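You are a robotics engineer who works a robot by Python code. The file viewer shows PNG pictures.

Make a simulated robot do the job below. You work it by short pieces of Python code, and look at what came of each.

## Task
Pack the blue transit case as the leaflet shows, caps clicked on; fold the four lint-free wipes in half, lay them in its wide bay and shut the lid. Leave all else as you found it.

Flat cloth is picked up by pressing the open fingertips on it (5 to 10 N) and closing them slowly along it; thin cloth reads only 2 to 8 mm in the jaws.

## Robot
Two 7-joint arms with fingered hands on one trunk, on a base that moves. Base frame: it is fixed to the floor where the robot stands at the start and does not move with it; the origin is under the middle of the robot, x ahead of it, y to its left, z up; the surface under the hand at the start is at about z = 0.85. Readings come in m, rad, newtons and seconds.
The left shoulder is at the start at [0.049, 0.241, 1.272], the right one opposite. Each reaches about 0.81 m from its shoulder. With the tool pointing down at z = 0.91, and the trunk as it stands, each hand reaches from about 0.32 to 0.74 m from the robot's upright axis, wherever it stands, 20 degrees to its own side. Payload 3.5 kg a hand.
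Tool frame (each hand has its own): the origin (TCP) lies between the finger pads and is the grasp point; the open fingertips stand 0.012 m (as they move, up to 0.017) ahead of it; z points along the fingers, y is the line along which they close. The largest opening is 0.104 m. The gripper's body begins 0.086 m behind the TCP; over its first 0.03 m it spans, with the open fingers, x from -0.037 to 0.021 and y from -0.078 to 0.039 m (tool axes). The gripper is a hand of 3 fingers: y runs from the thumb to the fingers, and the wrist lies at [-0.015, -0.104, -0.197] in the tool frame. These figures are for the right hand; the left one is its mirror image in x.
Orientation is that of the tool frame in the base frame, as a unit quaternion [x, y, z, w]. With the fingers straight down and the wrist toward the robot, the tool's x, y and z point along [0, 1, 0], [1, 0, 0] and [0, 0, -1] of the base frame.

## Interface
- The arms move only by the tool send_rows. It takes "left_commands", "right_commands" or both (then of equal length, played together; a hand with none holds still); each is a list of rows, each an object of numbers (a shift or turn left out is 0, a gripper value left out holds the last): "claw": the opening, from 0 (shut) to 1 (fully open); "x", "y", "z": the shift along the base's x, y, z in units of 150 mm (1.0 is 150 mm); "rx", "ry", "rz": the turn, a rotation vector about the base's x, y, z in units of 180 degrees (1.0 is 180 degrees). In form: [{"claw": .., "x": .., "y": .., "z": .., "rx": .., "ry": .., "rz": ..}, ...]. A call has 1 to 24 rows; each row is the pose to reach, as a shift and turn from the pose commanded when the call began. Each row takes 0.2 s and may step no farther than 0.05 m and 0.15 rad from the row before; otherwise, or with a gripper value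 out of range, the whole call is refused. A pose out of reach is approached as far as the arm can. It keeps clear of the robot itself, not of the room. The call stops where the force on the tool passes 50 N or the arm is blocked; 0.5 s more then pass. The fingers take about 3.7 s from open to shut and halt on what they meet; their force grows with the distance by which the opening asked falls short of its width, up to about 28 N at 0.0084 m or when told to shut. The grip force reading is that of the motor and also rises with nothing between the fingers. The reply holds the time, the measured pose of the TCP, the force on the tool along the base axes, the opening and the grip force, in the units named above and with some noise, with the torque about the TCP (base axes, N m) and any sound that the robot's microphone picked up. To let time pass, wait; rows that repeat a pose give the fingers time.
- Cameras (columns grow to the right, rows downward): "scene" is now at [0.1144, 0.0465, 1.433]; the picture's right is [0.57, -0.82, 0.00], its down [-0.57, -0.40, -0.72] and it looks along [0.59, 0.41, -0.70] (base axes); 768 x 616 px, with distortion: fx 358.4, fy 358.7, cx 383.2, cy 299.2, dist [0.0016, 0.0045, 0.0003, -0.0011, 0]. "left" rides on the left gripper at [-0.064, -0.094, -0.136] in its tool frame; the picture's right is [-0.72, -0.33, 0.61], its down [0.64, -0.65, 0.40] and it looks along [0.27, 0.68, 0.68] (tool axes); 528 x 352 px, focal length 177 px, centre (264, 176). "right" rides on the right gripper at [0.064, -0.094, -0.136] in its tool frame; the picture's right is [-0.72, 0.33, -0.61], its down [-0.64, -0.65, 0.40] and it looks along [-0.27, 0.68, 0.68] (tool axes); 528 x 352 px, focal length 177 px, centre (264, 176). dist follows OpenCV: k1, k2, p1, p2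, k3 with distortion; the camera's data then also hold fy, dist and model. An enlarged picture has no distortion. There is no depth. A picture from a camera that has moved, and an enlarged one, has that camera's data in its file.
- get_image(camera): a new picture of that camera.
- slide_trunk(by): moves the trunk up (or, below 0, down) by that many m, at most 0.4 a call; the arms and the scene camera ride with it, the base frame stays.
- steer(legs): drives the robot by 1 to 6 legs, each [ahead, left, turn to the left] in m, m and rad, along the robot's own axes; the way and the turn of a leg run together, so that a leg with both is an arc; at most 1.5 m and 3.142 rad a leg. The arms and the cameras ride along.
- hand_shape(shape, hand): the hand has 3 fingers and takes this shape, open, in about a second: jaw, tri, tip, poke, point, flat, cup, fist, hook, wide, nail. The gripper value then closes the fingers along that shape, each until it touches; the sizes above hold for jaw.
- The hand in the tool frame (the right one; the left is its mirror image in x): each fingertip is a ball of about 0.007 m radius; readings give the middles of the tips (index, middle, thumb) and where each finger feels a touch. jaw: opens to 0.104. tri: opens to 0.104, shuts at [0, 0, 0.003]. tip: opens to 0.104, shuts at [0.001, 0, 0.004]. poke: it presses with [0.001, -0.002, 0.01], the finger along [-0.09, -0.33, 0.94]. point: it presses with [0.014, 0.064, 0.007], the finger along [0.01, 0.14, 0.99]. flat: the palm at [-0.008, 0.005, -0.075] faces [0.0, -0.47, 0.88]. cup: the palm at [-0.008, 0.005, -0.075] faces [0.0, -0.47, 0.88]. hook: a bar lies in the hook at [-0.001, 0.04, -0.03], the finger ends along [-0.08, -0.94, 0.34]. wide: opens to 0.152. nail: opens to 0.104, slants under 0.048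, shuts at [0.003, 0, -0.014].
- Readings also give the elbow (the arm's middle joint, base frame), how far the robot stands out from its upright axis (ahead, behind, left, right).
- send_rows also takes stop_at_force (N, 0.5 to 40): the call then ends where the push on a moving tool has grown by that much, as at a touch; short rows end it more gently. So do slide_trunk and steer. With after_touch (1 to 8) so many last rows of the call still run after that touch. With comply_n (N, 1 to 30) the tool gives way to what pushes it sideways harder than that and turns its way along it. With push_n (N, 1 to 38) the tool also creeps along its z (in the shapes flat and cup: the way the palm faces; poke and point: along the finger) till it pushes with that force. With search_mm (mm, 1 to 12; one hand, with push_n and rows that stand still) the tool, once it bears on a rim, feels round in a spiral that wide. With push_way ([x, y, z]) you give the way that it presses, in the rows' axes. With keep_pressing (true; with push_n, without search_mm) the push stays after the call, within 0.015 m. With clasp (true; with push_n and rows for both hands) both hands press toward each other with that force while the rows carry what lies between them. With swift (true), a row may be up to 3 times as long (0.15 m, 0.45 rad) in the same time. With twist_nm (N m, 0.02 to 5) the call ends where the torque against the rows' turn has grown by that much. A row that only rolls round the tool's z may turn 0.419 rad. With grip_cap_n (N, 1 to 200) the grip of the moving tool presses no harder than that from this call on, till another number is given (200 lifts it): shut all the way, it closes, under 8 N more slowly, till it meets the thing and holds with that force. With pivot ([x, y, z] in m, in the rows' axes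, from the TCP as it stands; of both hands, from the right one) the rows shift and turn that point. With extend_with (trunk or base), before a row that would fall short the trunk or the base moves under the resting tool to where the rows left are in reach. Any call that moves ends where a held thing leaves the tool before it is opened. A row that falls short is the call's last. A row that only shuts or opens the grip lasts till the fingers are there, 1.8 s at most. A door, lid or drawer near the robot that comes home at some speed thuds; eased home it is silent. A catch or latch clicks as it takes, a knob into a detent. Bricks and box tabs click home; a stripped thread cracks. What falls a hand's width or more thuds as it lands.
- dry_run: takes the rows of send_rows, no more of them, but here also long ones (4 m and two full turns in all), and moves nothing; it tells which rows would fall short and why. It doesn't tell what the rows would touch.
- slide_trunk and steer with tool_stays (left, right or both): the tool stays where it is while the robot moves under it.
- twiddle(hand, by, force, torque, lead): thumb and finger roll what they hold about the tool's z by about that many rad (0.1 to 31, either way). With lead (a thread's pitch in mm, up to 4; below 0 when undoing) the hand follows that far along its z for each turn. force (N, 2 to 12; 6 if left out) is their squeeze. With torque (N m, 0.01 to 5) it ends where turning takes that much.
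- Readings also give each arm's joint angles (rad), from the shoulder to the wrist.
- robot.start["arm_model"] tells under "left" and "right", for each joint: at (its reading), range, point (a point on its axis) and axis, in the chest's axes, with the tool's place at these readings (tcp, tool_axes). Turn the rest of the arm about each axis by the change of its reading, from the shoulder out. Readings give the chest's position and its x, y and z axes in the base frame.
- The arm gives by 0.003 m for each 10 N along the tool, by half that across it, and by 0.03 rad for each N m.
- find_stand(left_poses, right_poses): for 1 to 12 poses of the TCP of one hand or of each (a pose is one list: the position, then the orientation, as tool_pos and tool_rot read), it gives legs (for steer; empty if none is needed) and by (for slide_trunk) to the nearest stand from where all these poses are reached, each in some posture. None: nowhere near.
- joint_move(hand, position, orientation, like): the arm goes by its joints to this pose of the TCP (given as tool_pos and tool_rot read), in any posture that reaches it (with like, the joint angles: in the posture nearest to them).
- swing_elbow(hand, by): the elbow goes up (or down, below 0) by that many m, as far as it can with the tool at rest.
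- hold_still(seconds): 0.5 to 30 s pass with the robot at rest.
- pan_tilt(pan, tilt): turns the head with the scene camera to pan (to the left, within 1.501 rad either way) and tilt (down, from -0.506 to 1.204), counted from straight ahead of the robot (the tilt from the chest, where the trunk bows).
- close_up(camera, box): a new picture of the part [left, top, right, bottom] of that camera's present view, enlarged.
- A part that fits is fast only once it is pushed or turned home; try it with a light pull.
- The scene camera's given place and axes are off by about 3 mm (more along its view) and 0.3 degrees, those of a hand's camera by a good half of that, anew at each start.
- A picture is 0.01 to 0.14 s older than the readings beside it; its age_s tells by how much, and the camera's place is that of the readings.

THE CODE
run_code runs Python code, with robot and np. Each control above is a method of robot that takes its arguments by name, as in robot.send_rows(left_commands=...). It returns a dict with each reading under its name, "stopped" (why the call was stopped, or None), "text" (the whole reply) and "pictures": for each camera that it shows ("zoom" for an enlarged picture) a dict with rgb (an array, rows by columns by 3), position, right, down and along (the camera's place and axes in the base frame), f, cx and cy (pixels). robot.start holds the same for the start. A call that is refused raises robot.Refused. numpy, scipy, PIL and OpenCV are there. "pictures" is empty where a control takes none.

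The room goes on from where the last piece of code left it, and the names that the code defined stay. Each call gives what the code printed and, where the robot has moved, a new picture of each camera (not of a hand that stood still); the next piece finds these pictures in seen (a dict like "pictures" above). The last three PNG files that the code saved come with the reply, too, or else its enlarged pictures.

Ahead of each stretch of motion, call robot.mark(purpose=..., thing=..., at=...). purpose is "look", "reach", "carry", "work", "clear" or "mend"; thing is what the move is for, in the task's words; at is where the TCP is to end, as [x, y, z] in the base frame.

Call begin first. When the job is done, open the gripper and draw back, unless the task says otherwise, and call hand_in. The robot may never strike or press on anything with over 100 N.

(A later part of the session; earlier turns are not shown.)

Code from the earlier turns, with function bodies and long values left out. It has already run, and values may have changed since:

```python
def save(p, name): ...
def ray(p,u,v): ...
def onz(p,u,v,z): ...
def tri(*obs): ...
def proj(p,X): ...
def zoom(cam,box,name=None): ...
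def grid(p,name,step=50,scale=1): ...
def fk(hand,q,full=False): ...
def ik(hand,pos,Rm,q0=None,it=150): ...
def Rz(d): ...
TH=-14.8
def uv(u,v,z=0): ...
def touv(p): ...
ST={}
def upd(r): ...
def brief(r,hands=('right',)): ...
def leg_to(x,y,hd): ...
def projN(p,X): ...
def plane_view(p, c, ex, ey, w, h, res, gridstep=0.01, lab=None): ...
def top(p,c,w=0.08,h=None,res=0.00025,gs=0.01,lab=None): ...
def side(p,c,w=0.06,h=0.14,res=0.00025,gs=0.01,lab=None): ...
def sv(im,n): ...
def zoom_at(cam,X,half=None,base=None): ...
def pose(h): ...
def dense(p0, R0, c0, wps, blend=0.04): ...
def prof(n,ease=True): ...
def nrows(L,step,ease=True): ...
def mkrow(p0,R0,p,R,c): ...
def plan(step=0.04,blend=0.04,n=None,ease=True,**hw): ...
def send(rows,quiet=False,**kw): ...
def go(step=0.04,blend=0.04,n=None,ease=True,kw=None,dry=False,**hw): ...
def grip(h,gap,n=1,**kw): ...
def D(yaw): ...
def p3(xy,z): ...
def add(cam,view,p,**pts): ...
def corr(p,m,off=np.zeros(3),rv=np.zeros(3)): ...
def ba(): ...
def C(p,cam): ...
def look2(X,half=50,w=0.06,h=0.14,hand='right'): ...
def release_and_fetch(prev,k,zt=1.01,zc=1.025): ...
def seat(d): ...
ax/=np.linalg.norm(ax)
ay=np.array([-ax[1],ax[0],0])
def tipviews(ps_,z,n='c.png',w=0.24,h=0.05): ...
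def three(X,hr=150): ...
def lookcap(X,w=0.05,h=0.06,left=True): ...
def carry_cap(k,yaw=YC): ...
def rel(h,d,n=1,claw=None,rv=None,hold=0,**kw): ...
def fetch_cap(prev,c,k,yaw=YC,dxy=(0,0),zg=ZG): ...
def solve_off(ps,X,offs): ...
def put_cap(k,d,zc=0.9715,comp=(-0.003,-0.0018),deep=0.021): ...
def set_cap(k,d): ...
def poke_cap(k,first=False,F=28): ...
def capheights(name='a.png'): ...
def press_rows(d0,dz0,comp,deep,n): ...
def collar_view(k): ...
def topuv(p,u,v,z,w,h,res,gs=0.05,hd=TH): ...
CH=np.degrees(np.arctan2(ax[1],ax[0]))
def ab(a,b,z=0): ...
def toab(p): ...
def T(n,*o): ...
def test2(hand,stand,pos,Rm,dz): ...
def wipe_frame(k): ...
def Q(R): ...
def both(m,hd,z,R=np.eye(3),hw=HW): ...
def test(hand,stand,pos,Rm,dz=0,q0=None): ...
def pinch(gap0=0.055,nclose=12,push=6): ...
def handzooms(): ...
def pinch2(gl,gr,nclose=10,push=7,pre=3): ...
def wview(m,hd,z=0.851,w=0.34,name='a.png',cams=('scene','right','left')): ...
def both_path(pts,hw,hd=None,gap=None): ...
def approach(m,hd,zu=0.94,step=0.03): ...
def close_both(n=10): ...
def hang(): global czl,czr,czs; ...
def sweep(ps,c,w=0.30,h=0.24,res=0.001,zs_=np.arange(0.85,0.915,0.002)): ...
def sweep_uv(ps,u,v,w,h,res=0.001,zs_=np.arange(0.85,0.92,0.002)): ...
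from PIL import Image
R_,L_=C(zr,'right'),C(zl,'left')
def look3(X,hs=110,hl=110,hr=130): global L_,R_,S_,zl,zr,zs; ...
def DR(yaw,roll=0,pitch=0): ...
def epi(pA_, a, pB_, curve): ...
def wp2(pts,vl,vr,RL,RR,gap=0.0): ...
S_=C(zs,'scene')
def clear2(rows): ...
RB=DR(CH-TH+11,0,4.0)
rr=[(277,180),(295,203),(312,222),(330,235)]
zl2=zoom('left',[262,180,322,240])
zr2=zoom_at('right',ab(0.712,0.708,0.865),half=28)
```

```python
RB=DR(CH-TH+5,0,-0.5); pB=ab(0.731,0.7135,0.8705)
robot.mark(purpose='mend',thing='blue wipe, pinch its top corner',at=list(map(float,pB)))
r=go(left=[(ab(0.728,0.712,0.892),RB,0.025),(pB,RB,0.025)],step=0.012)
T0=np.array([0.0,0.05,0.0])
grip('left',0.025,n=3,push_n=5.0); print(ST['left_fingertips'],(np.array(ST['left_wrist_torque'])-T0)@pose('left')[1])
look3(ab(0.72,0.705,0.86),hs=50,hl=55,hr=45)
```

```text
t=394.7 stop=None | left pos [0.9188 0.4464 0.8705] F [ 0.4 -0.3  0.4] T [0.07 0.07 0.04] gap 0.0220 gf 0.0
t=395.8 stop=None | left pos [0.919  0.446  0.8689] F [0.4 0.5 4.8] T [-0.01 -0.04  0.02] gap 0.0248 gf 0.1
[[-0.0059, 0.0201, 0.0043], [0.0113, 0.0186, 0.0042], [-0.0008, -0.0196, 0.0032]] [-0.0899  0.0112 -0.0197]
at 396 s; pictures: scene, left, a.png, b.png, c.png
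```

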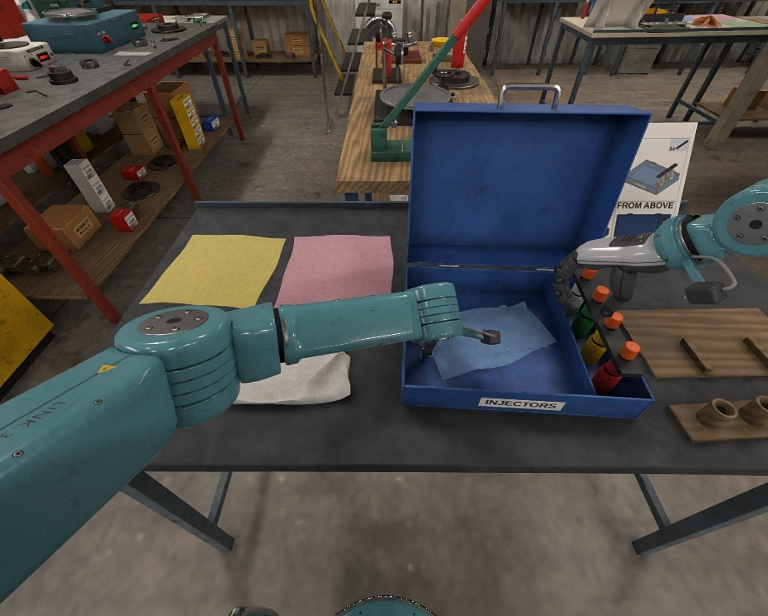

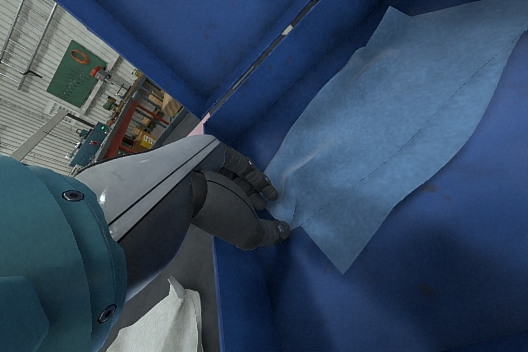

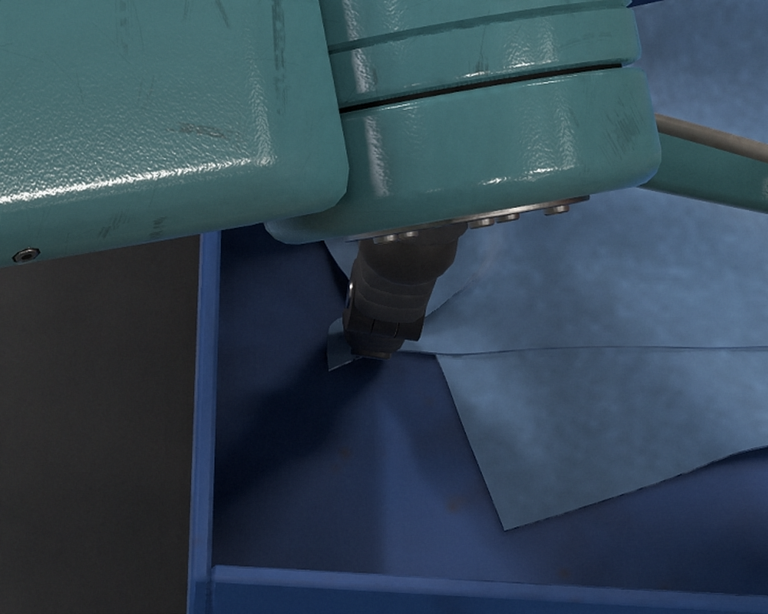

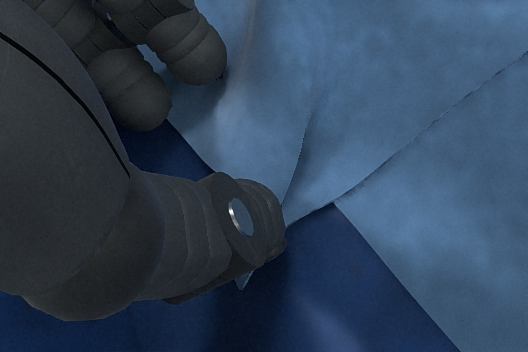

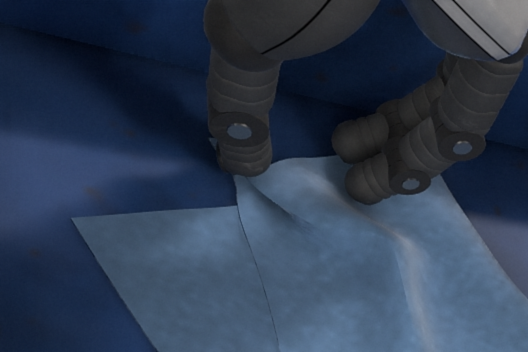

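```python
grip('left',0.0,n=3,push_n=5.0); print(ST['left_fingertips'])
r=rel('left',-0.004*ax-0.004*ay+[0,0,0.025],n=3)
print(ST['left_fingertips'])
look3(ab(0.72,0.705,0.87),hs=50,hl=55,hr=45)
```

```text
t=398.3 stop=None | left pos [0.9194 0.4459 0.8691] F [0.  0.1 5.5] T [ 0.07 -0.03  0.04] gap 0.0000 gf 27.9
[[-0.0075, 0.0026, 0.0046], [0.0105, -0.0037, 0.0017], [0.0011, -0.0056, 0.0029]]
t=399.5 stop=None | left pos [0.9134 0.444  0.8915] F [ 0.4 -0.4 -0.4] T [0.07 0.04 0.  ] gap 0.0000 gf 27.3
[[-0.0075, 0.0026, 0.0046], [0.0105, -0.0037, 0.0017], [0.0011, -0.0056, 0.0029]]
at 400 s; pictures: scene, left, a.png, b.png, c.png
```

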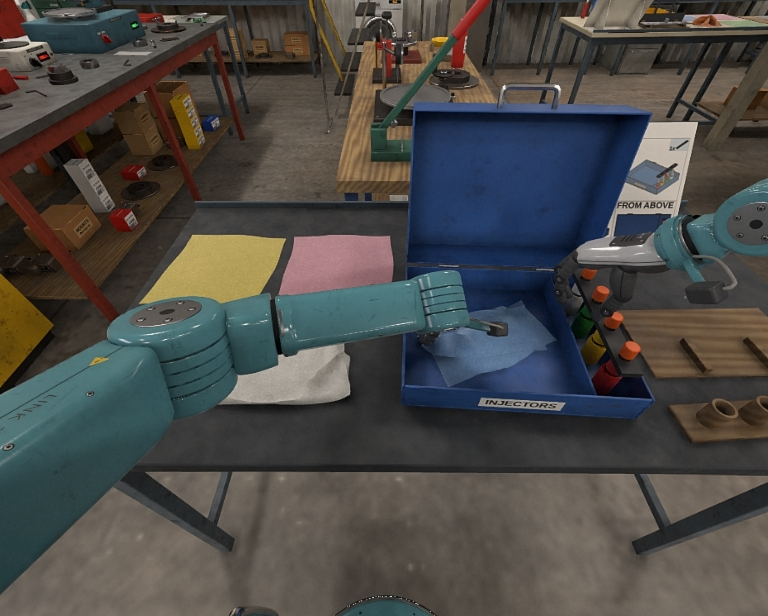

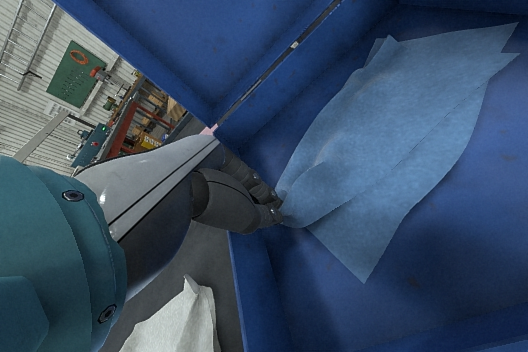

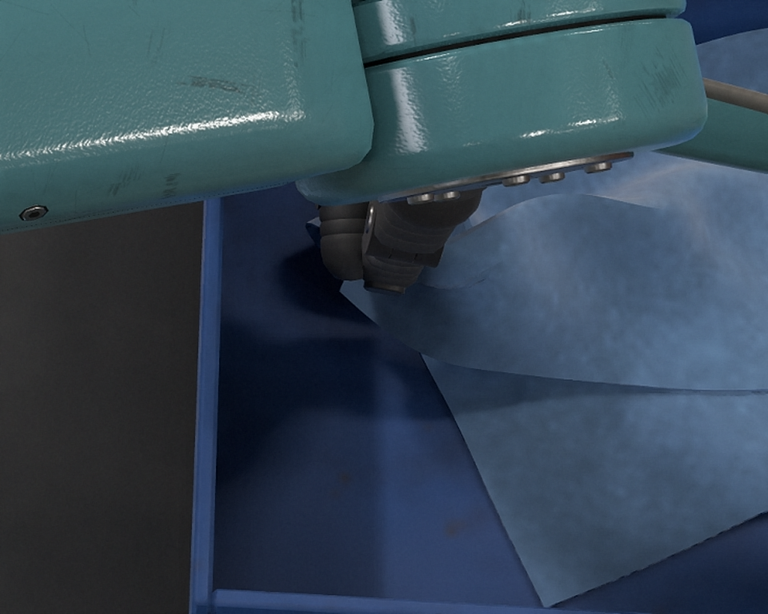

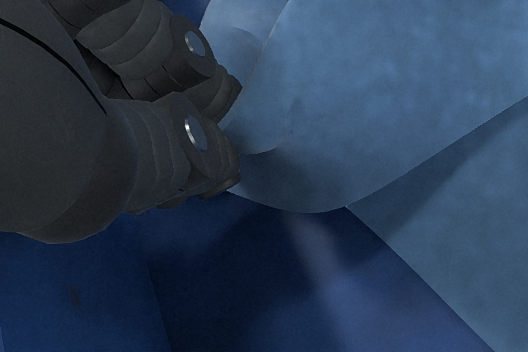

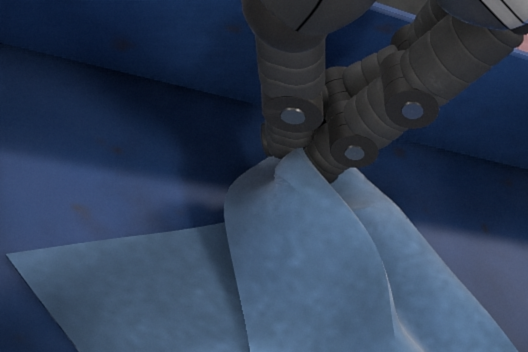

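```python
T('botL',(S_,547,606),(R_,7,254))
print('topL',[toab(onz(S_,340,291,z)) for z in (0.875,0.882,0.89)], toab(pose('left')[0]))
def bayview(name='a.png',z=0.859,cams=('scene','left','right')):
    ims=[]
    for c in cams:
        p=robot.get_image(camera=c)['pictures'][c]
        if c=='scene': p=zoom_at('scene',ab(0.757,0.598,z),half=115,base=p)
        ims.append(plane_view(C(p,c),ab(0.757,0.598,z),-ay,ax,0.32,0.32,0.32/500,0.025))
    sv(np.hstack(ims),name)
bayview()
```

```text
botL [0.8279 0.4333 0.857 ] ab [0.6491 0.6722 0.857 ] uv [0.6897 0.6304 0.857 ] [0.0001, 0.0001]
topL [array([0.7214, 0.7198, 0.875 ]), array([0.7161, 0.7203, 0.882 ]), array([0.71  , 0.7209, 0.89  ])] [0.7269 0.7093 0.8915]
at 400 s; pictures: a.png
```

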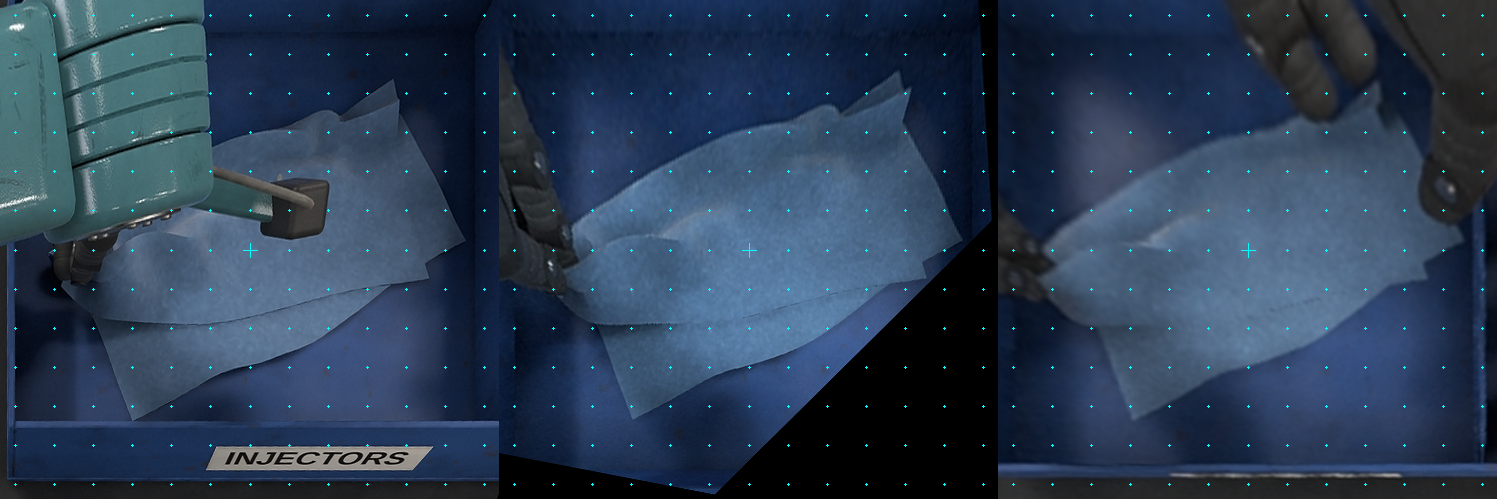

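```python
RB2=DR(CH-TH+25,0,-12)
robot.mark(purpose='mend',thing='blue wipe, lay its top corner on the lower one',at=list(map(float,ab(0.667,0.663,0.89))))
r=go(left=[(ab(0.70,0.695,0.905),DR(CH-TH+14,0,-5),0.0),(ab(0.667,0.664,0.892),RB2,0.0)],step=0.016)
bayview()
zl=zoom_at('left',ab(0.66,0.66,0.87),half=60); save(zl,'b.png'); zr=zoom_at('right',ab(0.66,0.66,0.87),half=55); save(zr,'c.png'); L_,R_=C(zl,'left'),C(zr,'right')
```

```text
t=402.0 stop=None | left pos [0.8426 0.4198 0.8918] F [ 0.4 -0.3  0.2] T [0.08 0.05 0.02] gap 0.0000 gf 28.2
at 402 s; pictures: scene, left, a.png, b.png, c.png
```

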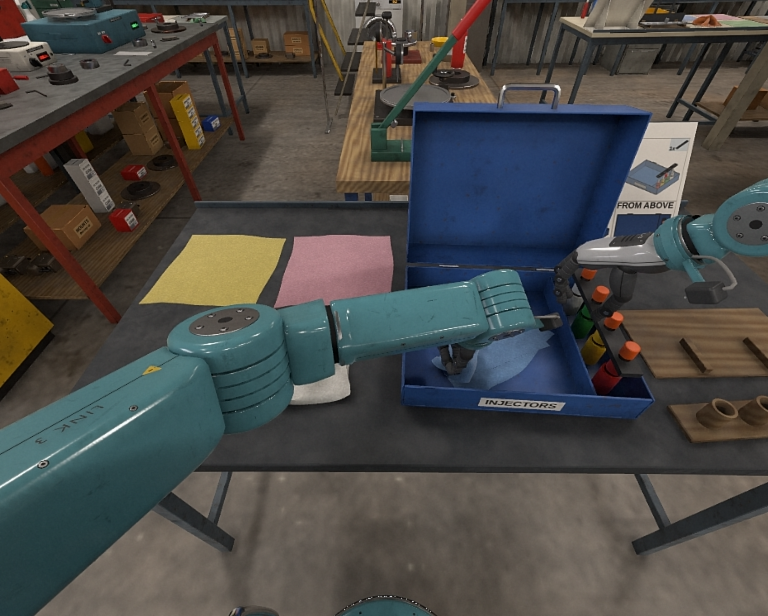

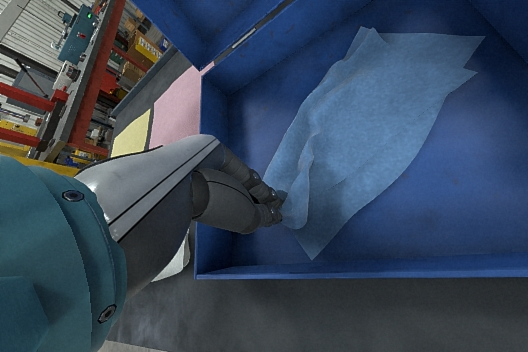

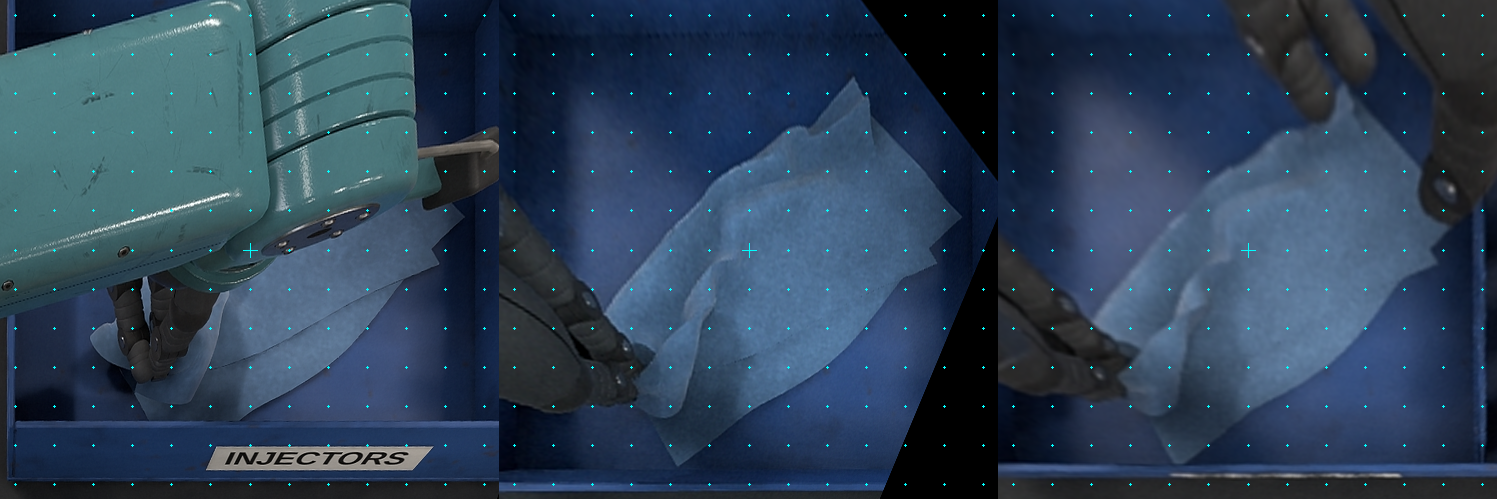

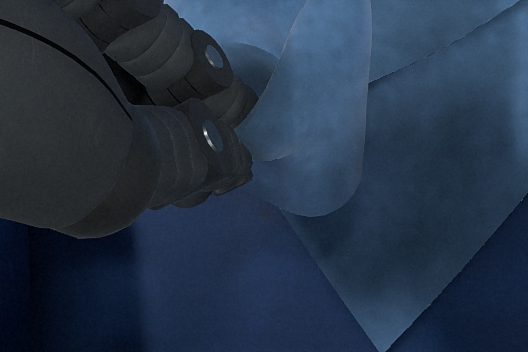

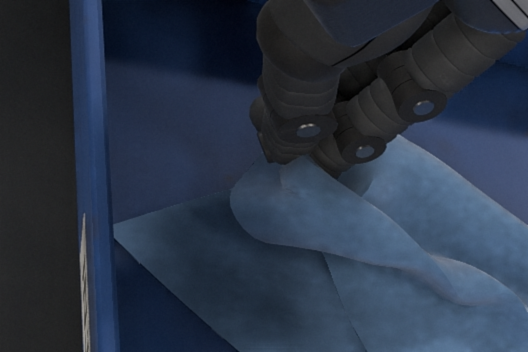

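```python
zl=zoom_at('left',ab(0.79,0.50,0.86),half=75); L_=C(zl,'left')
zr=zoom_at('right',ab(0.78,0.49,0.86),half=60); R_=C(zr,'right')
def enh(im,g=1.0):
    x=im.astype(float); lo,hi=np.percentile(x,1),np.percentile(x,99.7); return np.clip((x-lo)/(hi-lo)*255,0,255).astype(np.uint8)
sv(np.array(Image.fromarray(enh(zl['rgb'])).resize((1056,704),Image.LANCZOS)),'b.png'); sv(enh(zr['rgb']),'c.png')
zs=zoom('scene',[490,310,570,375]); sv(enh(zs['rgb']),'a.png'); S_=C(zs,'scene')
```

```text
at 402 s; pictures: b.png, c.png, a.png
```

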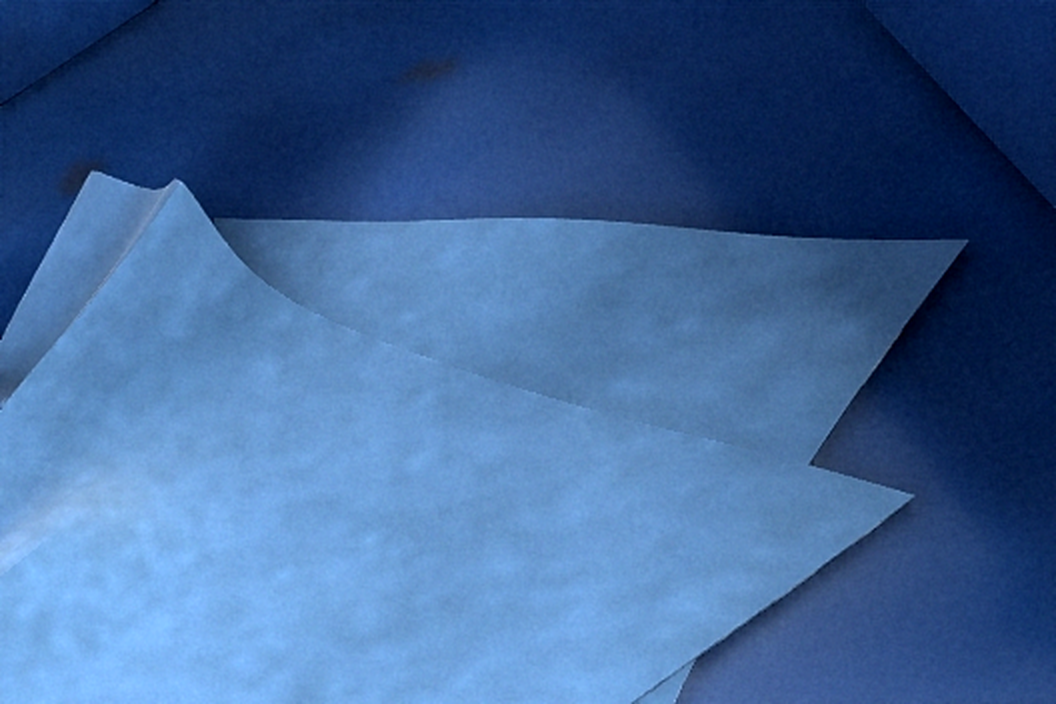

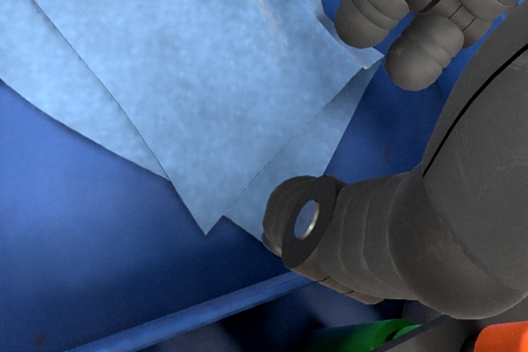

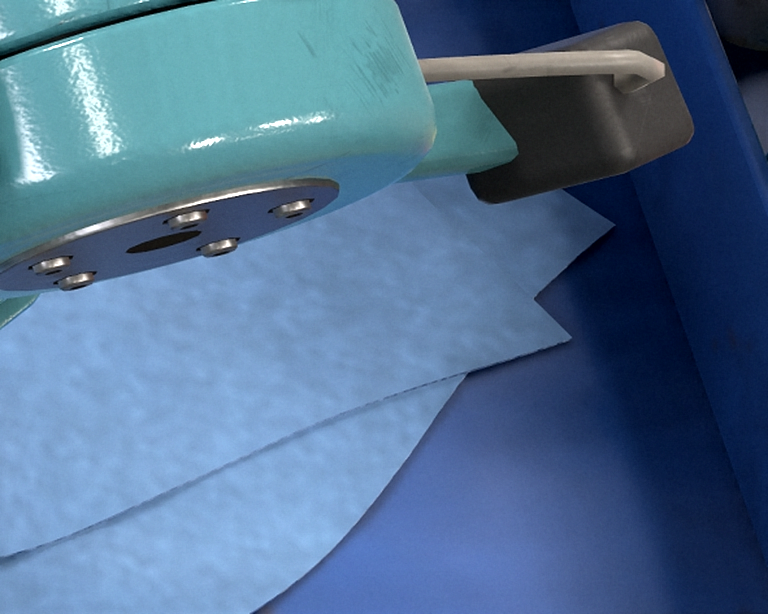

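```python
robot.mark(purpose='mend',thing='blue wipe, lift it to fold it anew',at=list(map(float,ab(0.72,0.69,1.075))))
W=dict(left=[(ab(0.70,0.69,0.96),DR(CH-TH+15,0,-4),0.0),(ab(0.72,0.69,1.075),D(CH+5),0.0)])
rows=plan(step=0.02,**W); print(clear2(rows))
r=send(rows)
look3(ab(0.73,0.62,0.94),hs=110,hl=110,hr=120)
```

```text
[0.118, 0.121, 0.126, 0.133, 0.14, 0.144, 0.145, 0.147, 0.151, 0.157, 0.162, 0.165]
t=404.8 stop=None | left pos [0.9009 0.4282 1.0754] F [ 0.4 -0.3 -0.7] T [0.05 0.04 0.04] gap 0.0000 gf 27.5
at 406 s; pictures: scene, left, a.png, b.png, c.png
```

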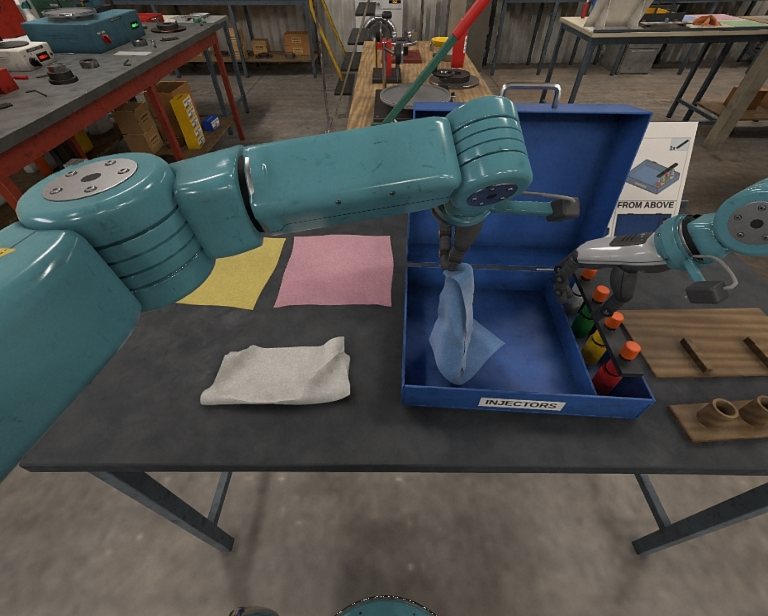

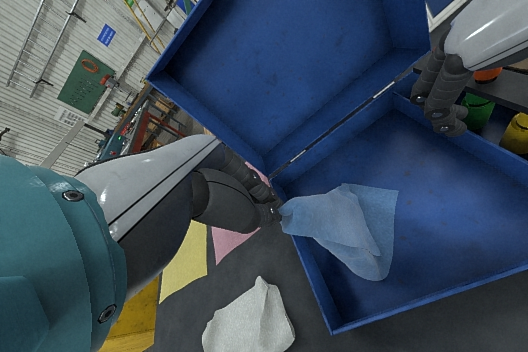

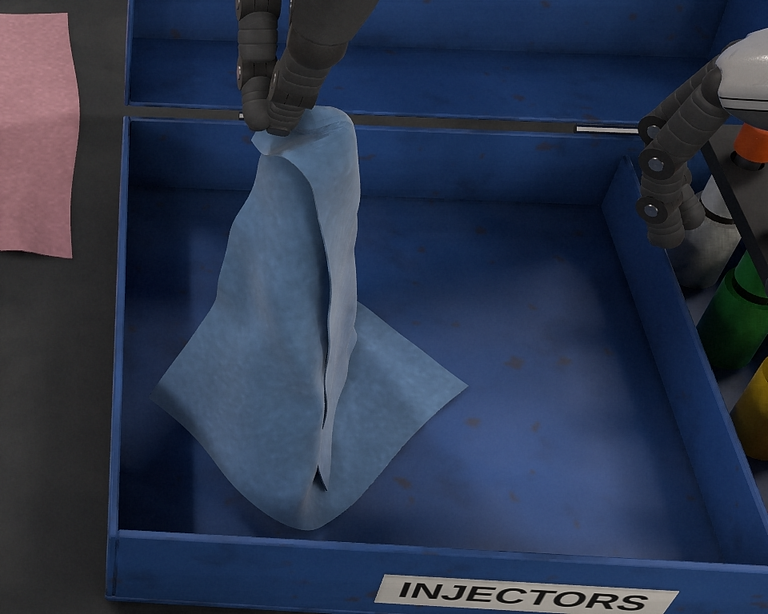

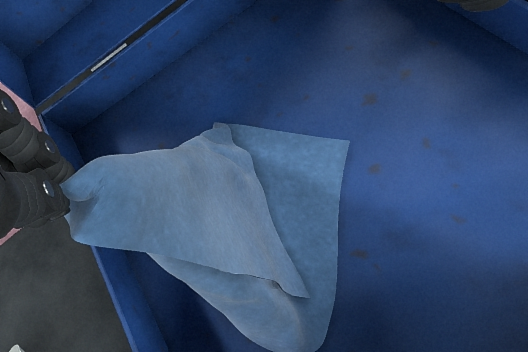

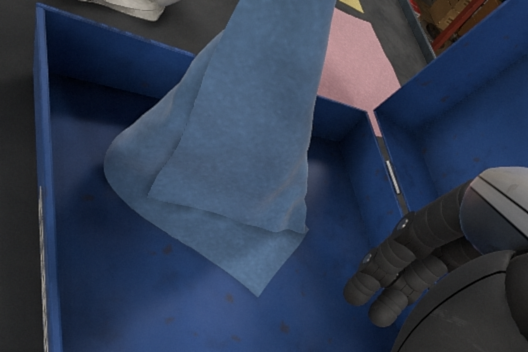

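```python
T('P',(S_,326,489),(L_,309,298),(R_,150,196))
W=dict(left=[(ab(0.725,0.68,1.15),D(CH+20),0.0),(ab(0.73,0.68,1.19),D(CH+55),0.0)])
rows=plan(step=0.028,**W); print(clear2(rows))
t=robot.dry_run(left_commands=rows['left'])['text']; print(len(rows['left']),t)
if t.startswith('every'):
    robot.mark(purpose='mend',thing='blue wipe, turn its free corner to the right hand',at=list(map(float,ab(0.73,0.68,1.19))))
    r=send(rows); print(ST['left_joint angles'])
    look3(ab(0.73,0.66,1.0),hs=110,hl=100,hr=130)
```

```text
P [0.8442 0.398  0.8628] ab [0.6757 0.6438 0.8628] uv [0.7145 0.6004 0.8628] [0.0006, 0.001, 0.0015]
[0.169, 0.174, 0.178, 0.182, 0.186, 0.189, 0.193, 0.198, 0.203, 0.208, 0.211, 0.213]
12 left hand would fall short: row 8, 9, 10, 11, 12 (row 8: joint 2 at its end (1 is at the shoulder); short by 0.005 m and 0.07 rad; no clear posture reaches the last pose from here; it does with the base 0.0 m ahead and -0.1 to the left; it does with the tool turned by [-0.419, -0.314, 0.0] rad about the base axes; with extend_with the robot looks for a place from which the rows are in reach)
left fingertips at the last pose, as now bent (base frame): [[0.913, 0.41, 1.186], [0.898, 0.421, 1.187], [0.903, 0.413, 1.187]]
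at 407 s; pictures: scene
```

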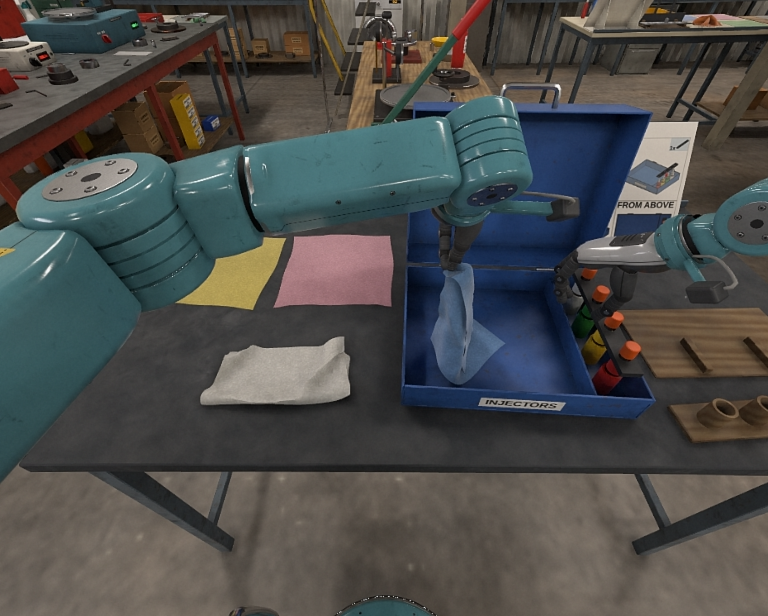

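```python
print(ST['robot x, y, heading'],touv(np.r_[ST['robot x, y, heading'][:2],0]))
tg=uv(0.235,0.585)
leg=leg_to(tg[0],tg[1],np.radians(TH)); print(leg)
robot.mark(purpose='mend',thing='blue wipe, stand in front of the bay',at=list(map(float,pose('left')[0])))
r=upd(robot.steer(legs=[list(map(float,leg))] if np.ndim(leg)==1 else leg,tool_stays='both')); brief(r,('left','right'))
print(touv(np.r_[ST['robot x, y, heading'][:2],0]),ST['robot x, y, heading'])
W=dict(left=[(ab(0.725,0.68,1.15),D(CH+22),0.0),(ab(0.73,0.68,1.19),D(CH+65),0.0)])
rows=plan(step=0.03,**W); print(clear2(rows))
t=robot.dry_run(left_commands=rows['left'])['text']; print(len(rows['left']),t)
```

```text
[0.4182, 0.6548, -0.258] [0.2371 0.7399 0.    ]
[-0.0020835704059321528, -0.15490305165807114, -0.0003087292951607923]
t=410.5 stop=None | left pos [0.901  0.4291 1.0752] F [ 0.1 -0.5 -0.3] T [ 0.09 -0.02  0.08] gap 0.0000 gf 28.1 | right pos [0.8289 0.2419 1.0102] F [-0.1 -0.1  0.3] T [ 0.   -0.01  0.  ] gap 0.0356 gf 0.1
[0.2306 0.5856 0.    ] [0.3725, 0.5073, -0.257]
[0.168, 0.173, 0.176, 0.181, 0.184, 0.187, 0.192, 0.197, 0.202, 0.207, 0.209, 0.211, 0.212]
13 every row is in reach
left fingertips at the last pose, as now bent (base frame): [[0.913, 0.411, 1.186], [0.898, 0.419, 1.187], [0.903, 0.413, 1.187]]
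at 411 s; pictures: scene
```

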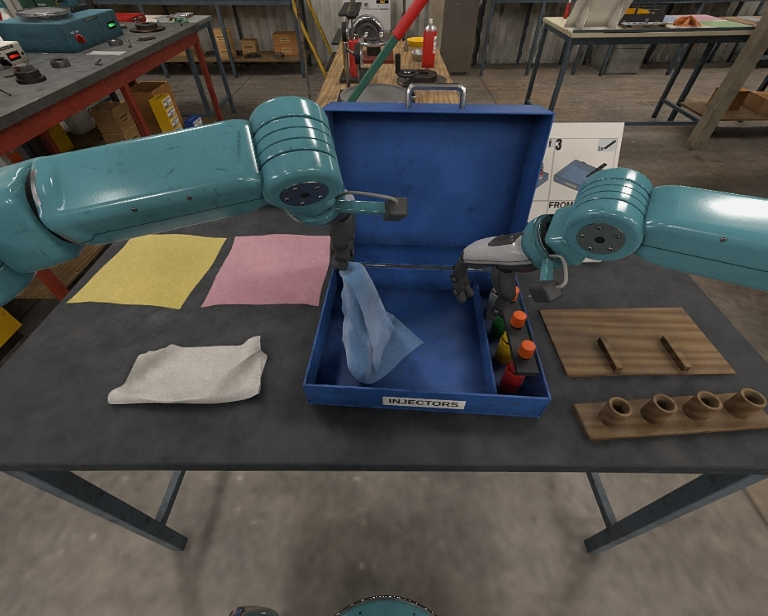

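```python
W=dict(left=[(ab(0.725,0.68,1.15),D(CH+22),0.0),(ab(0.73,0.68,1.19),D(CH+65),0.0)],right=[(ab(0.70,0.515,1.015),DR(CH-TH+5,35),0.05)])
rows=plan(step=0.03,**W); print(clear2(rows))
t=robot.dry_run(left_commands=rows['left'],right_commands=rows['right'])['text']; print(len(rows['left']),t)
if t.startswith('every'):
    robot.mark(purpose='mend',thing='blue wipe, turn its free corner to the right hand',at=list(map(float,ab(0.73,0.68,1.19))))
    r=send(rows); print(ST['left_joint angles'])
    look3(ab(0.73,0.66,1.0),hs=110,hl=100,hr=130)
```

```text
[0.167, 0.169, 0.174, 0.18, 0.185, 0.188, 0.193, 0.198, 0.205, 0.213, 0.221, 0.228, 0.231]
13 every row is in reach
left fingertips at the last pose, as now bent (base frame): [[0.913, 0.411, 1.186], [0.898, 0.419, 1.187], [0.903, 0.413, 1.187]]
right fingertips at the last pose, as now bent (base frame): [[0.852, 0.269, 1.015], [0.849, 0.255, 1.005], [0.802, 0.275, 1.012]]
t=414.0 stop=None | left pos [0.9071 0.4147 1.19  ] F [-0.2 -0.2 -0.8] T [ 0.06 -0.07 -0.01] gap 0.0000 gf 27.6 | right pos [0.8264 0.2676 1.0151] F [0.4 0.9 0.9] T [-0.17  0.14 -0.02] gap 0.0482 gf 0.1
[2.129, -0.042, -1.792, 1.101, 1.531, -1.923, 2.063]
at 414 s; pictures: scene, right, left, a.png, b.png, c.png
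```

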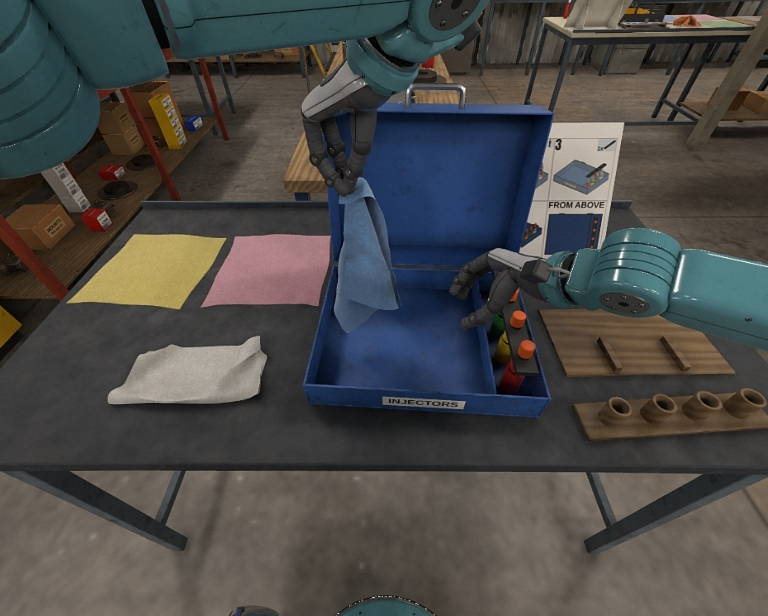

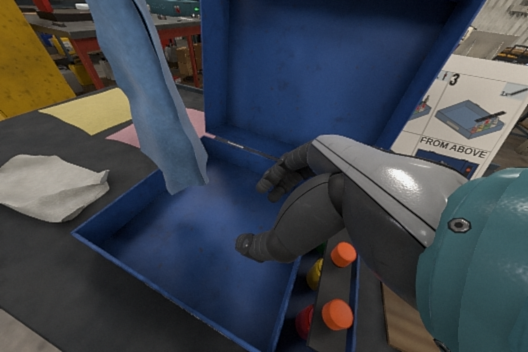

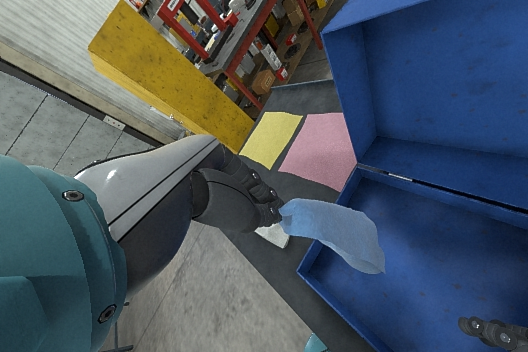

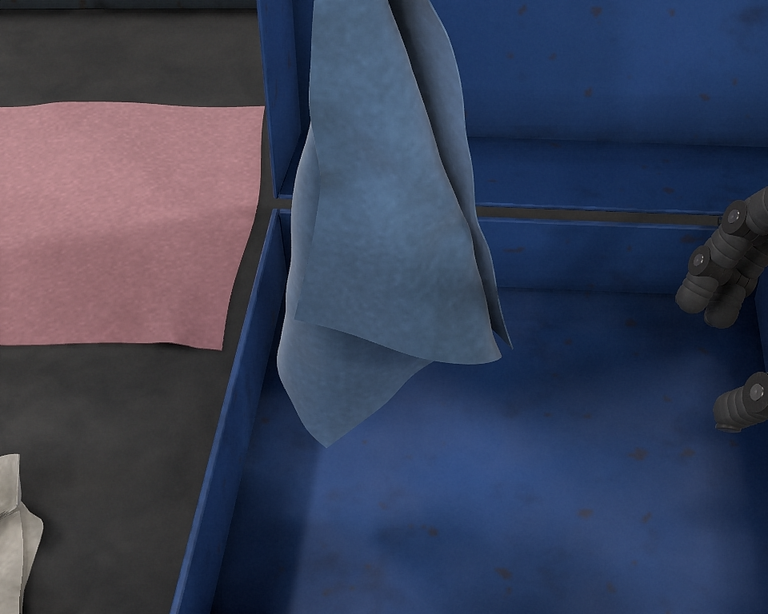

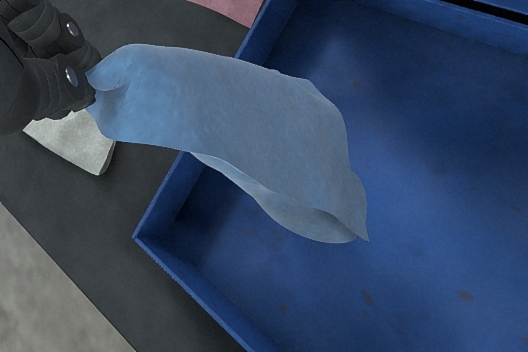

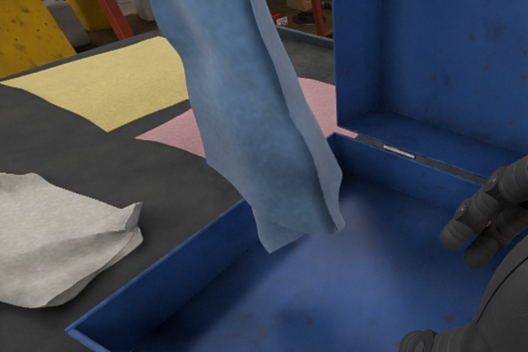

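```python
tp=pose('left')[0]; print(toab(tp))
Pc=T('P',(S_,513,350),(L_,369,241),(R_,344,227)); print(np.linalg.norm(Pc-tp))
Fq=T('Fq',(S_,500,358),(L_,354,241),(R_,336,232)); print(np.linalg.norm(Fq-tp))
T('K',(S_,326,447),(R_,269,253))
T('Q',(S_,297,320),(R_,207,162))
zs2=zoom_at('scene',Pc,half=45); sv(enh(zs2['rgb']),'a.png')
zl2=zoom_at('left',Pc,half=40); sv(enh(zl2['rgb']),'b.png')
zr2=zoom_at('right',Pc+[0,0,0.02],half=50); sv(enh(zr2['rgb']),'c.png')
S2,L2,R2=C(zs2,'scene'),C(zl2,'left'),C(zr2,'right')
```

```text
[0.7301 0.6795 1.19  ]
P [0.884  0.3418 0.978 ] ab [0.7312 0.603  0.978 ] uv [0.7673 0.5563 0.978 ] [0.0015, 0.0014, 0.0025]
0.22540937679281908
Fq [0.8818 0.3482 0.9751] ab [0.7271 0.6084 0.9751] uv [0.7636 0.5619 0.9751] [0.001, 0.0024, 0.0033]
0.2263242399325454
K [0.9177 0.4319 0.8908] ab [0.7348 0.6992 0.8908] uv [0.777  0.652  0.8908] [0.0002, 0.0002]
Q [0.9077 0.4392 0.9993] ab [0.723  0.7029 0.9993] uv [0.7654 0.6565 0.9993] [0.0008, 0.0008]
at 414 s; pictures: a.png, b.png, c.png
```

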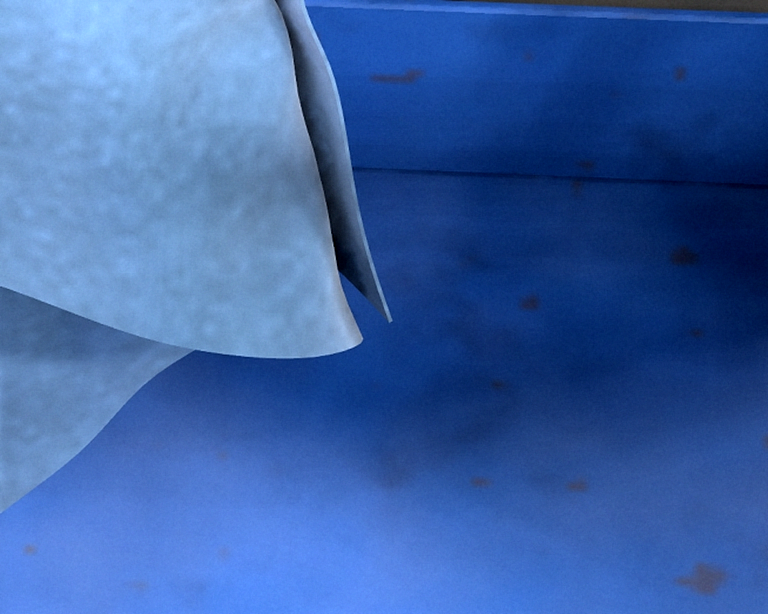

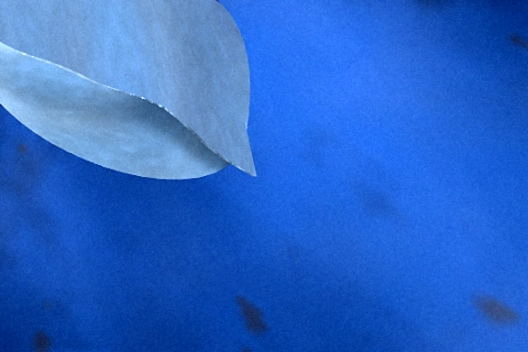

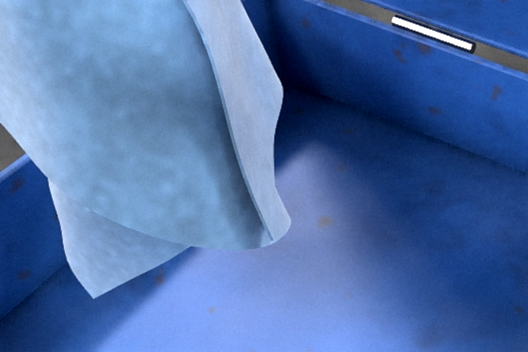

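```python
zs=zoom_at('scene',ab(0.73,0.66,1.075),half=105); zr=zoom_at('right',ab(0.73,0.65,1.06),half=165); zl=zoom_at('left',ab(0.73,0.65,1.07),half=75)
S_,L_,R_=C(zs,'scene'),C(zl,'left'),C(zr,'right')
sv(enh(zs['rgb']),'a.png'); sv(np.array(Image.fromarray(enh(zl['rgb'])).resize((1056,704),Image.LANCZOS)),'b.png'); sv(np.array(Image.fromarray(enh(zr['rgb'])).resize((1056,704),Image.LANCZOS)),'c.png')
```

```text
at 414 s; pictures: a.png, b.png, c.png
```

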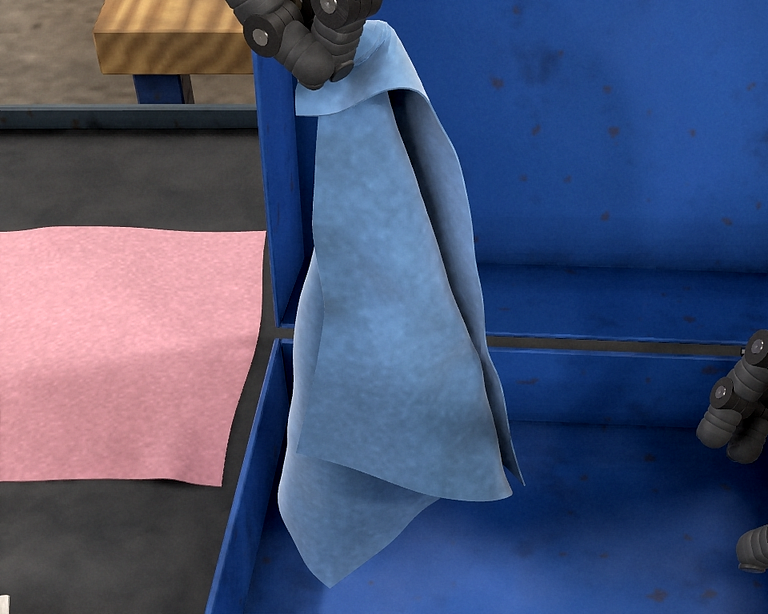

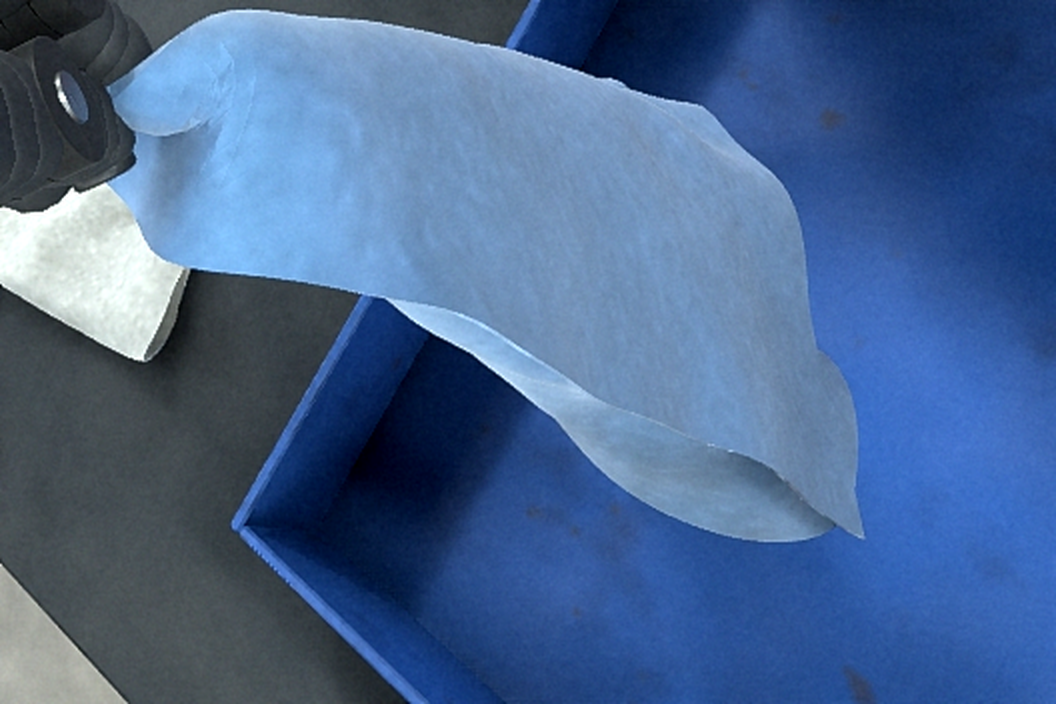

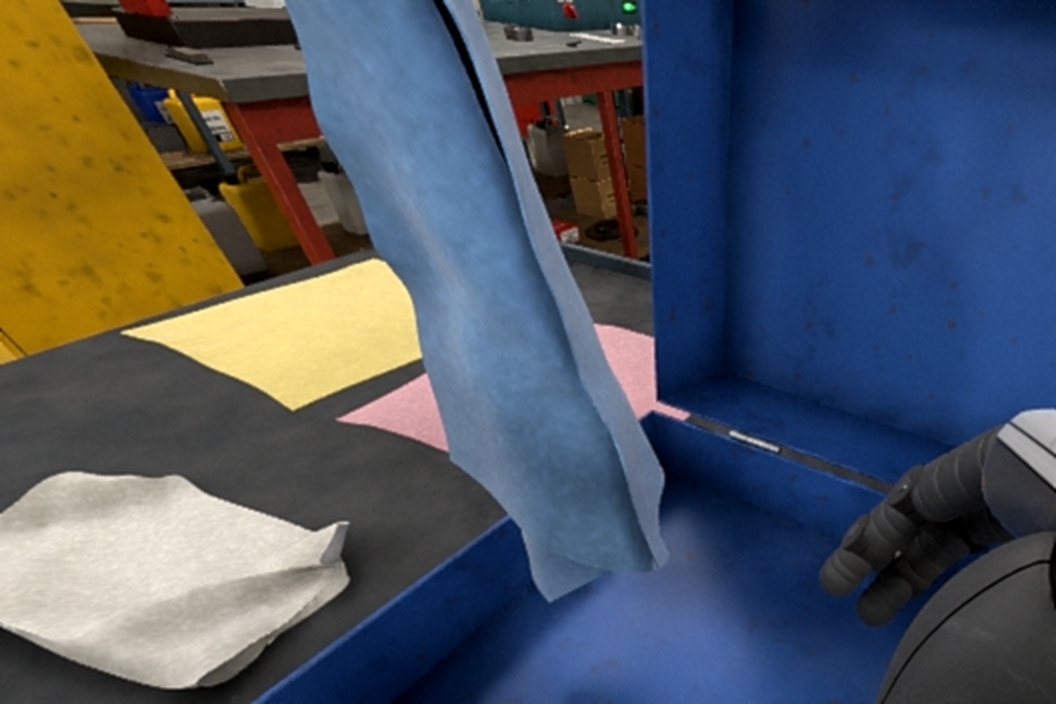

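```python
eL=[(x/2,y/2) for x,y in [(160,260),(260,274),(385,298),(460,312),(530,355),(590,397),(660,425),(740,452),(790,485),(830,520),(863,538)]]
eR=[(x/2,y/2) for x,y in [(440,0),(470,65),(505,155),(540,265),(585,385),(615,440),(632,505),(655,565)]]
for a in [(428,98),(457,155),(468,200),(478,270),(486,340),(503,395),(511,440),(524,486)]:
    e,X,q=epi(S_,a,L_,eL); e2,X2,q2=epi(S_,a,R_,eR); print(a,toab(X),round(e,4),toab(X2),round(e2,4))
print('fold rays')
for a in [(390,95),(412,175),(440,270),(470,335),(485,385),(500,460),(511,493)]:
    o=S_['position']; d=onz(S_,*a,1.0)-o
    out=[]
    for aa in (0.72,0.735):
        tt=(aa-toab(o)[0])/(toab(o+d)[0]-toab(o)[0]); out.append(toab(o+tt*d))
    print(a,out)
print('P bottom edge')
bL=[(x/2,y/2) for x,y in [(863,538),(857,490),(858,440),(845,385),(818,348),(805,260),(790,195),(700,108)]]
for a in [(667/2,560/2),(660/2,520/2),(665/2,478/2),(640/2,420/2)]:
    e,X,q=epi(R_,a,L_,bL); print(a,toab(X),round(e,4))
```

```text
(428, 98) [0.7278 0.6435 1.1717] 0.0002 [0.7467 0.6476 1.1534] 0.0067
(457, 155) [0.7343 0.6338 1.1453] 0.0001 [0.7308 0.6336 1.1477] 0.0001
(468, 200) [0.7334 0.6298 1.1268] 0.0 [0.7315 0.6297 1.1282] 0.0001
(478, 270) [0.7316 0.6258 1.096 ] 0.0001 [0.7309 0.6258 1.0963] 0.0002
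(486, 340) [0.7324 0.6224 1.0602] 0.0 [0.7318 0.6224 1.0609] 0.0002
(503, 395) [0.7332 0.615  1.0296] 0.0001 [0.733  0.6149 1.0295] 0.0002
(511, 440) [0.7312 0.6109 1.005 ] 0.0001 [0.7301 0.6109 1.006 ] 0.0
(524, 486) [0.7294 0.6044 0.978 ] 0.0 [0.7283 0.6044 0.9795] 0.0002
fold rays
(390, 95) [array([0.72  , 0.6554, 1.1769]), array([0.735 , 0.6573, 1.1682])]
(412, 175) [array([0.72  , 0.6489, 1.1457]), array([0.735 , 0.6506, 1.1358])]
(440, 270) [array([0.72  , 0.6396, 1.1043]), array([0.735 , 0.6409, 1.0928])]
(470, 335) [array([0.72  , 0.6282, 1.073 ]), array([0.735 , 0.6291, 1.0603])]
(485, 385) [array([0.72  , 0.6221, 1.0468]), array([0.735 , 0.6227, 1.0332])]
(500, 460) [array([0.72  , 0.6152, 1.0036]), array([0.735 , 0.6155, 0.9883])]
(511, 493) [array([0.72  , 0.6099, 0.9831]), array([0.735 , 0.6101, 0.967 ])]
P bottom edge
(333.5, 280.0) [0.7456 0.6141 0.9612] 0.0
(330.0, 260.0) [0.7373 0.6056 0.9978] 0.0
(332.5, 239.0) [0.7464 0.6076 1.0126] 0.0
(320.0, 210.0) [0.7928 0.6597 0.9954] 0.0002
at 414 s; pictures: none, as the robot has not moved
```

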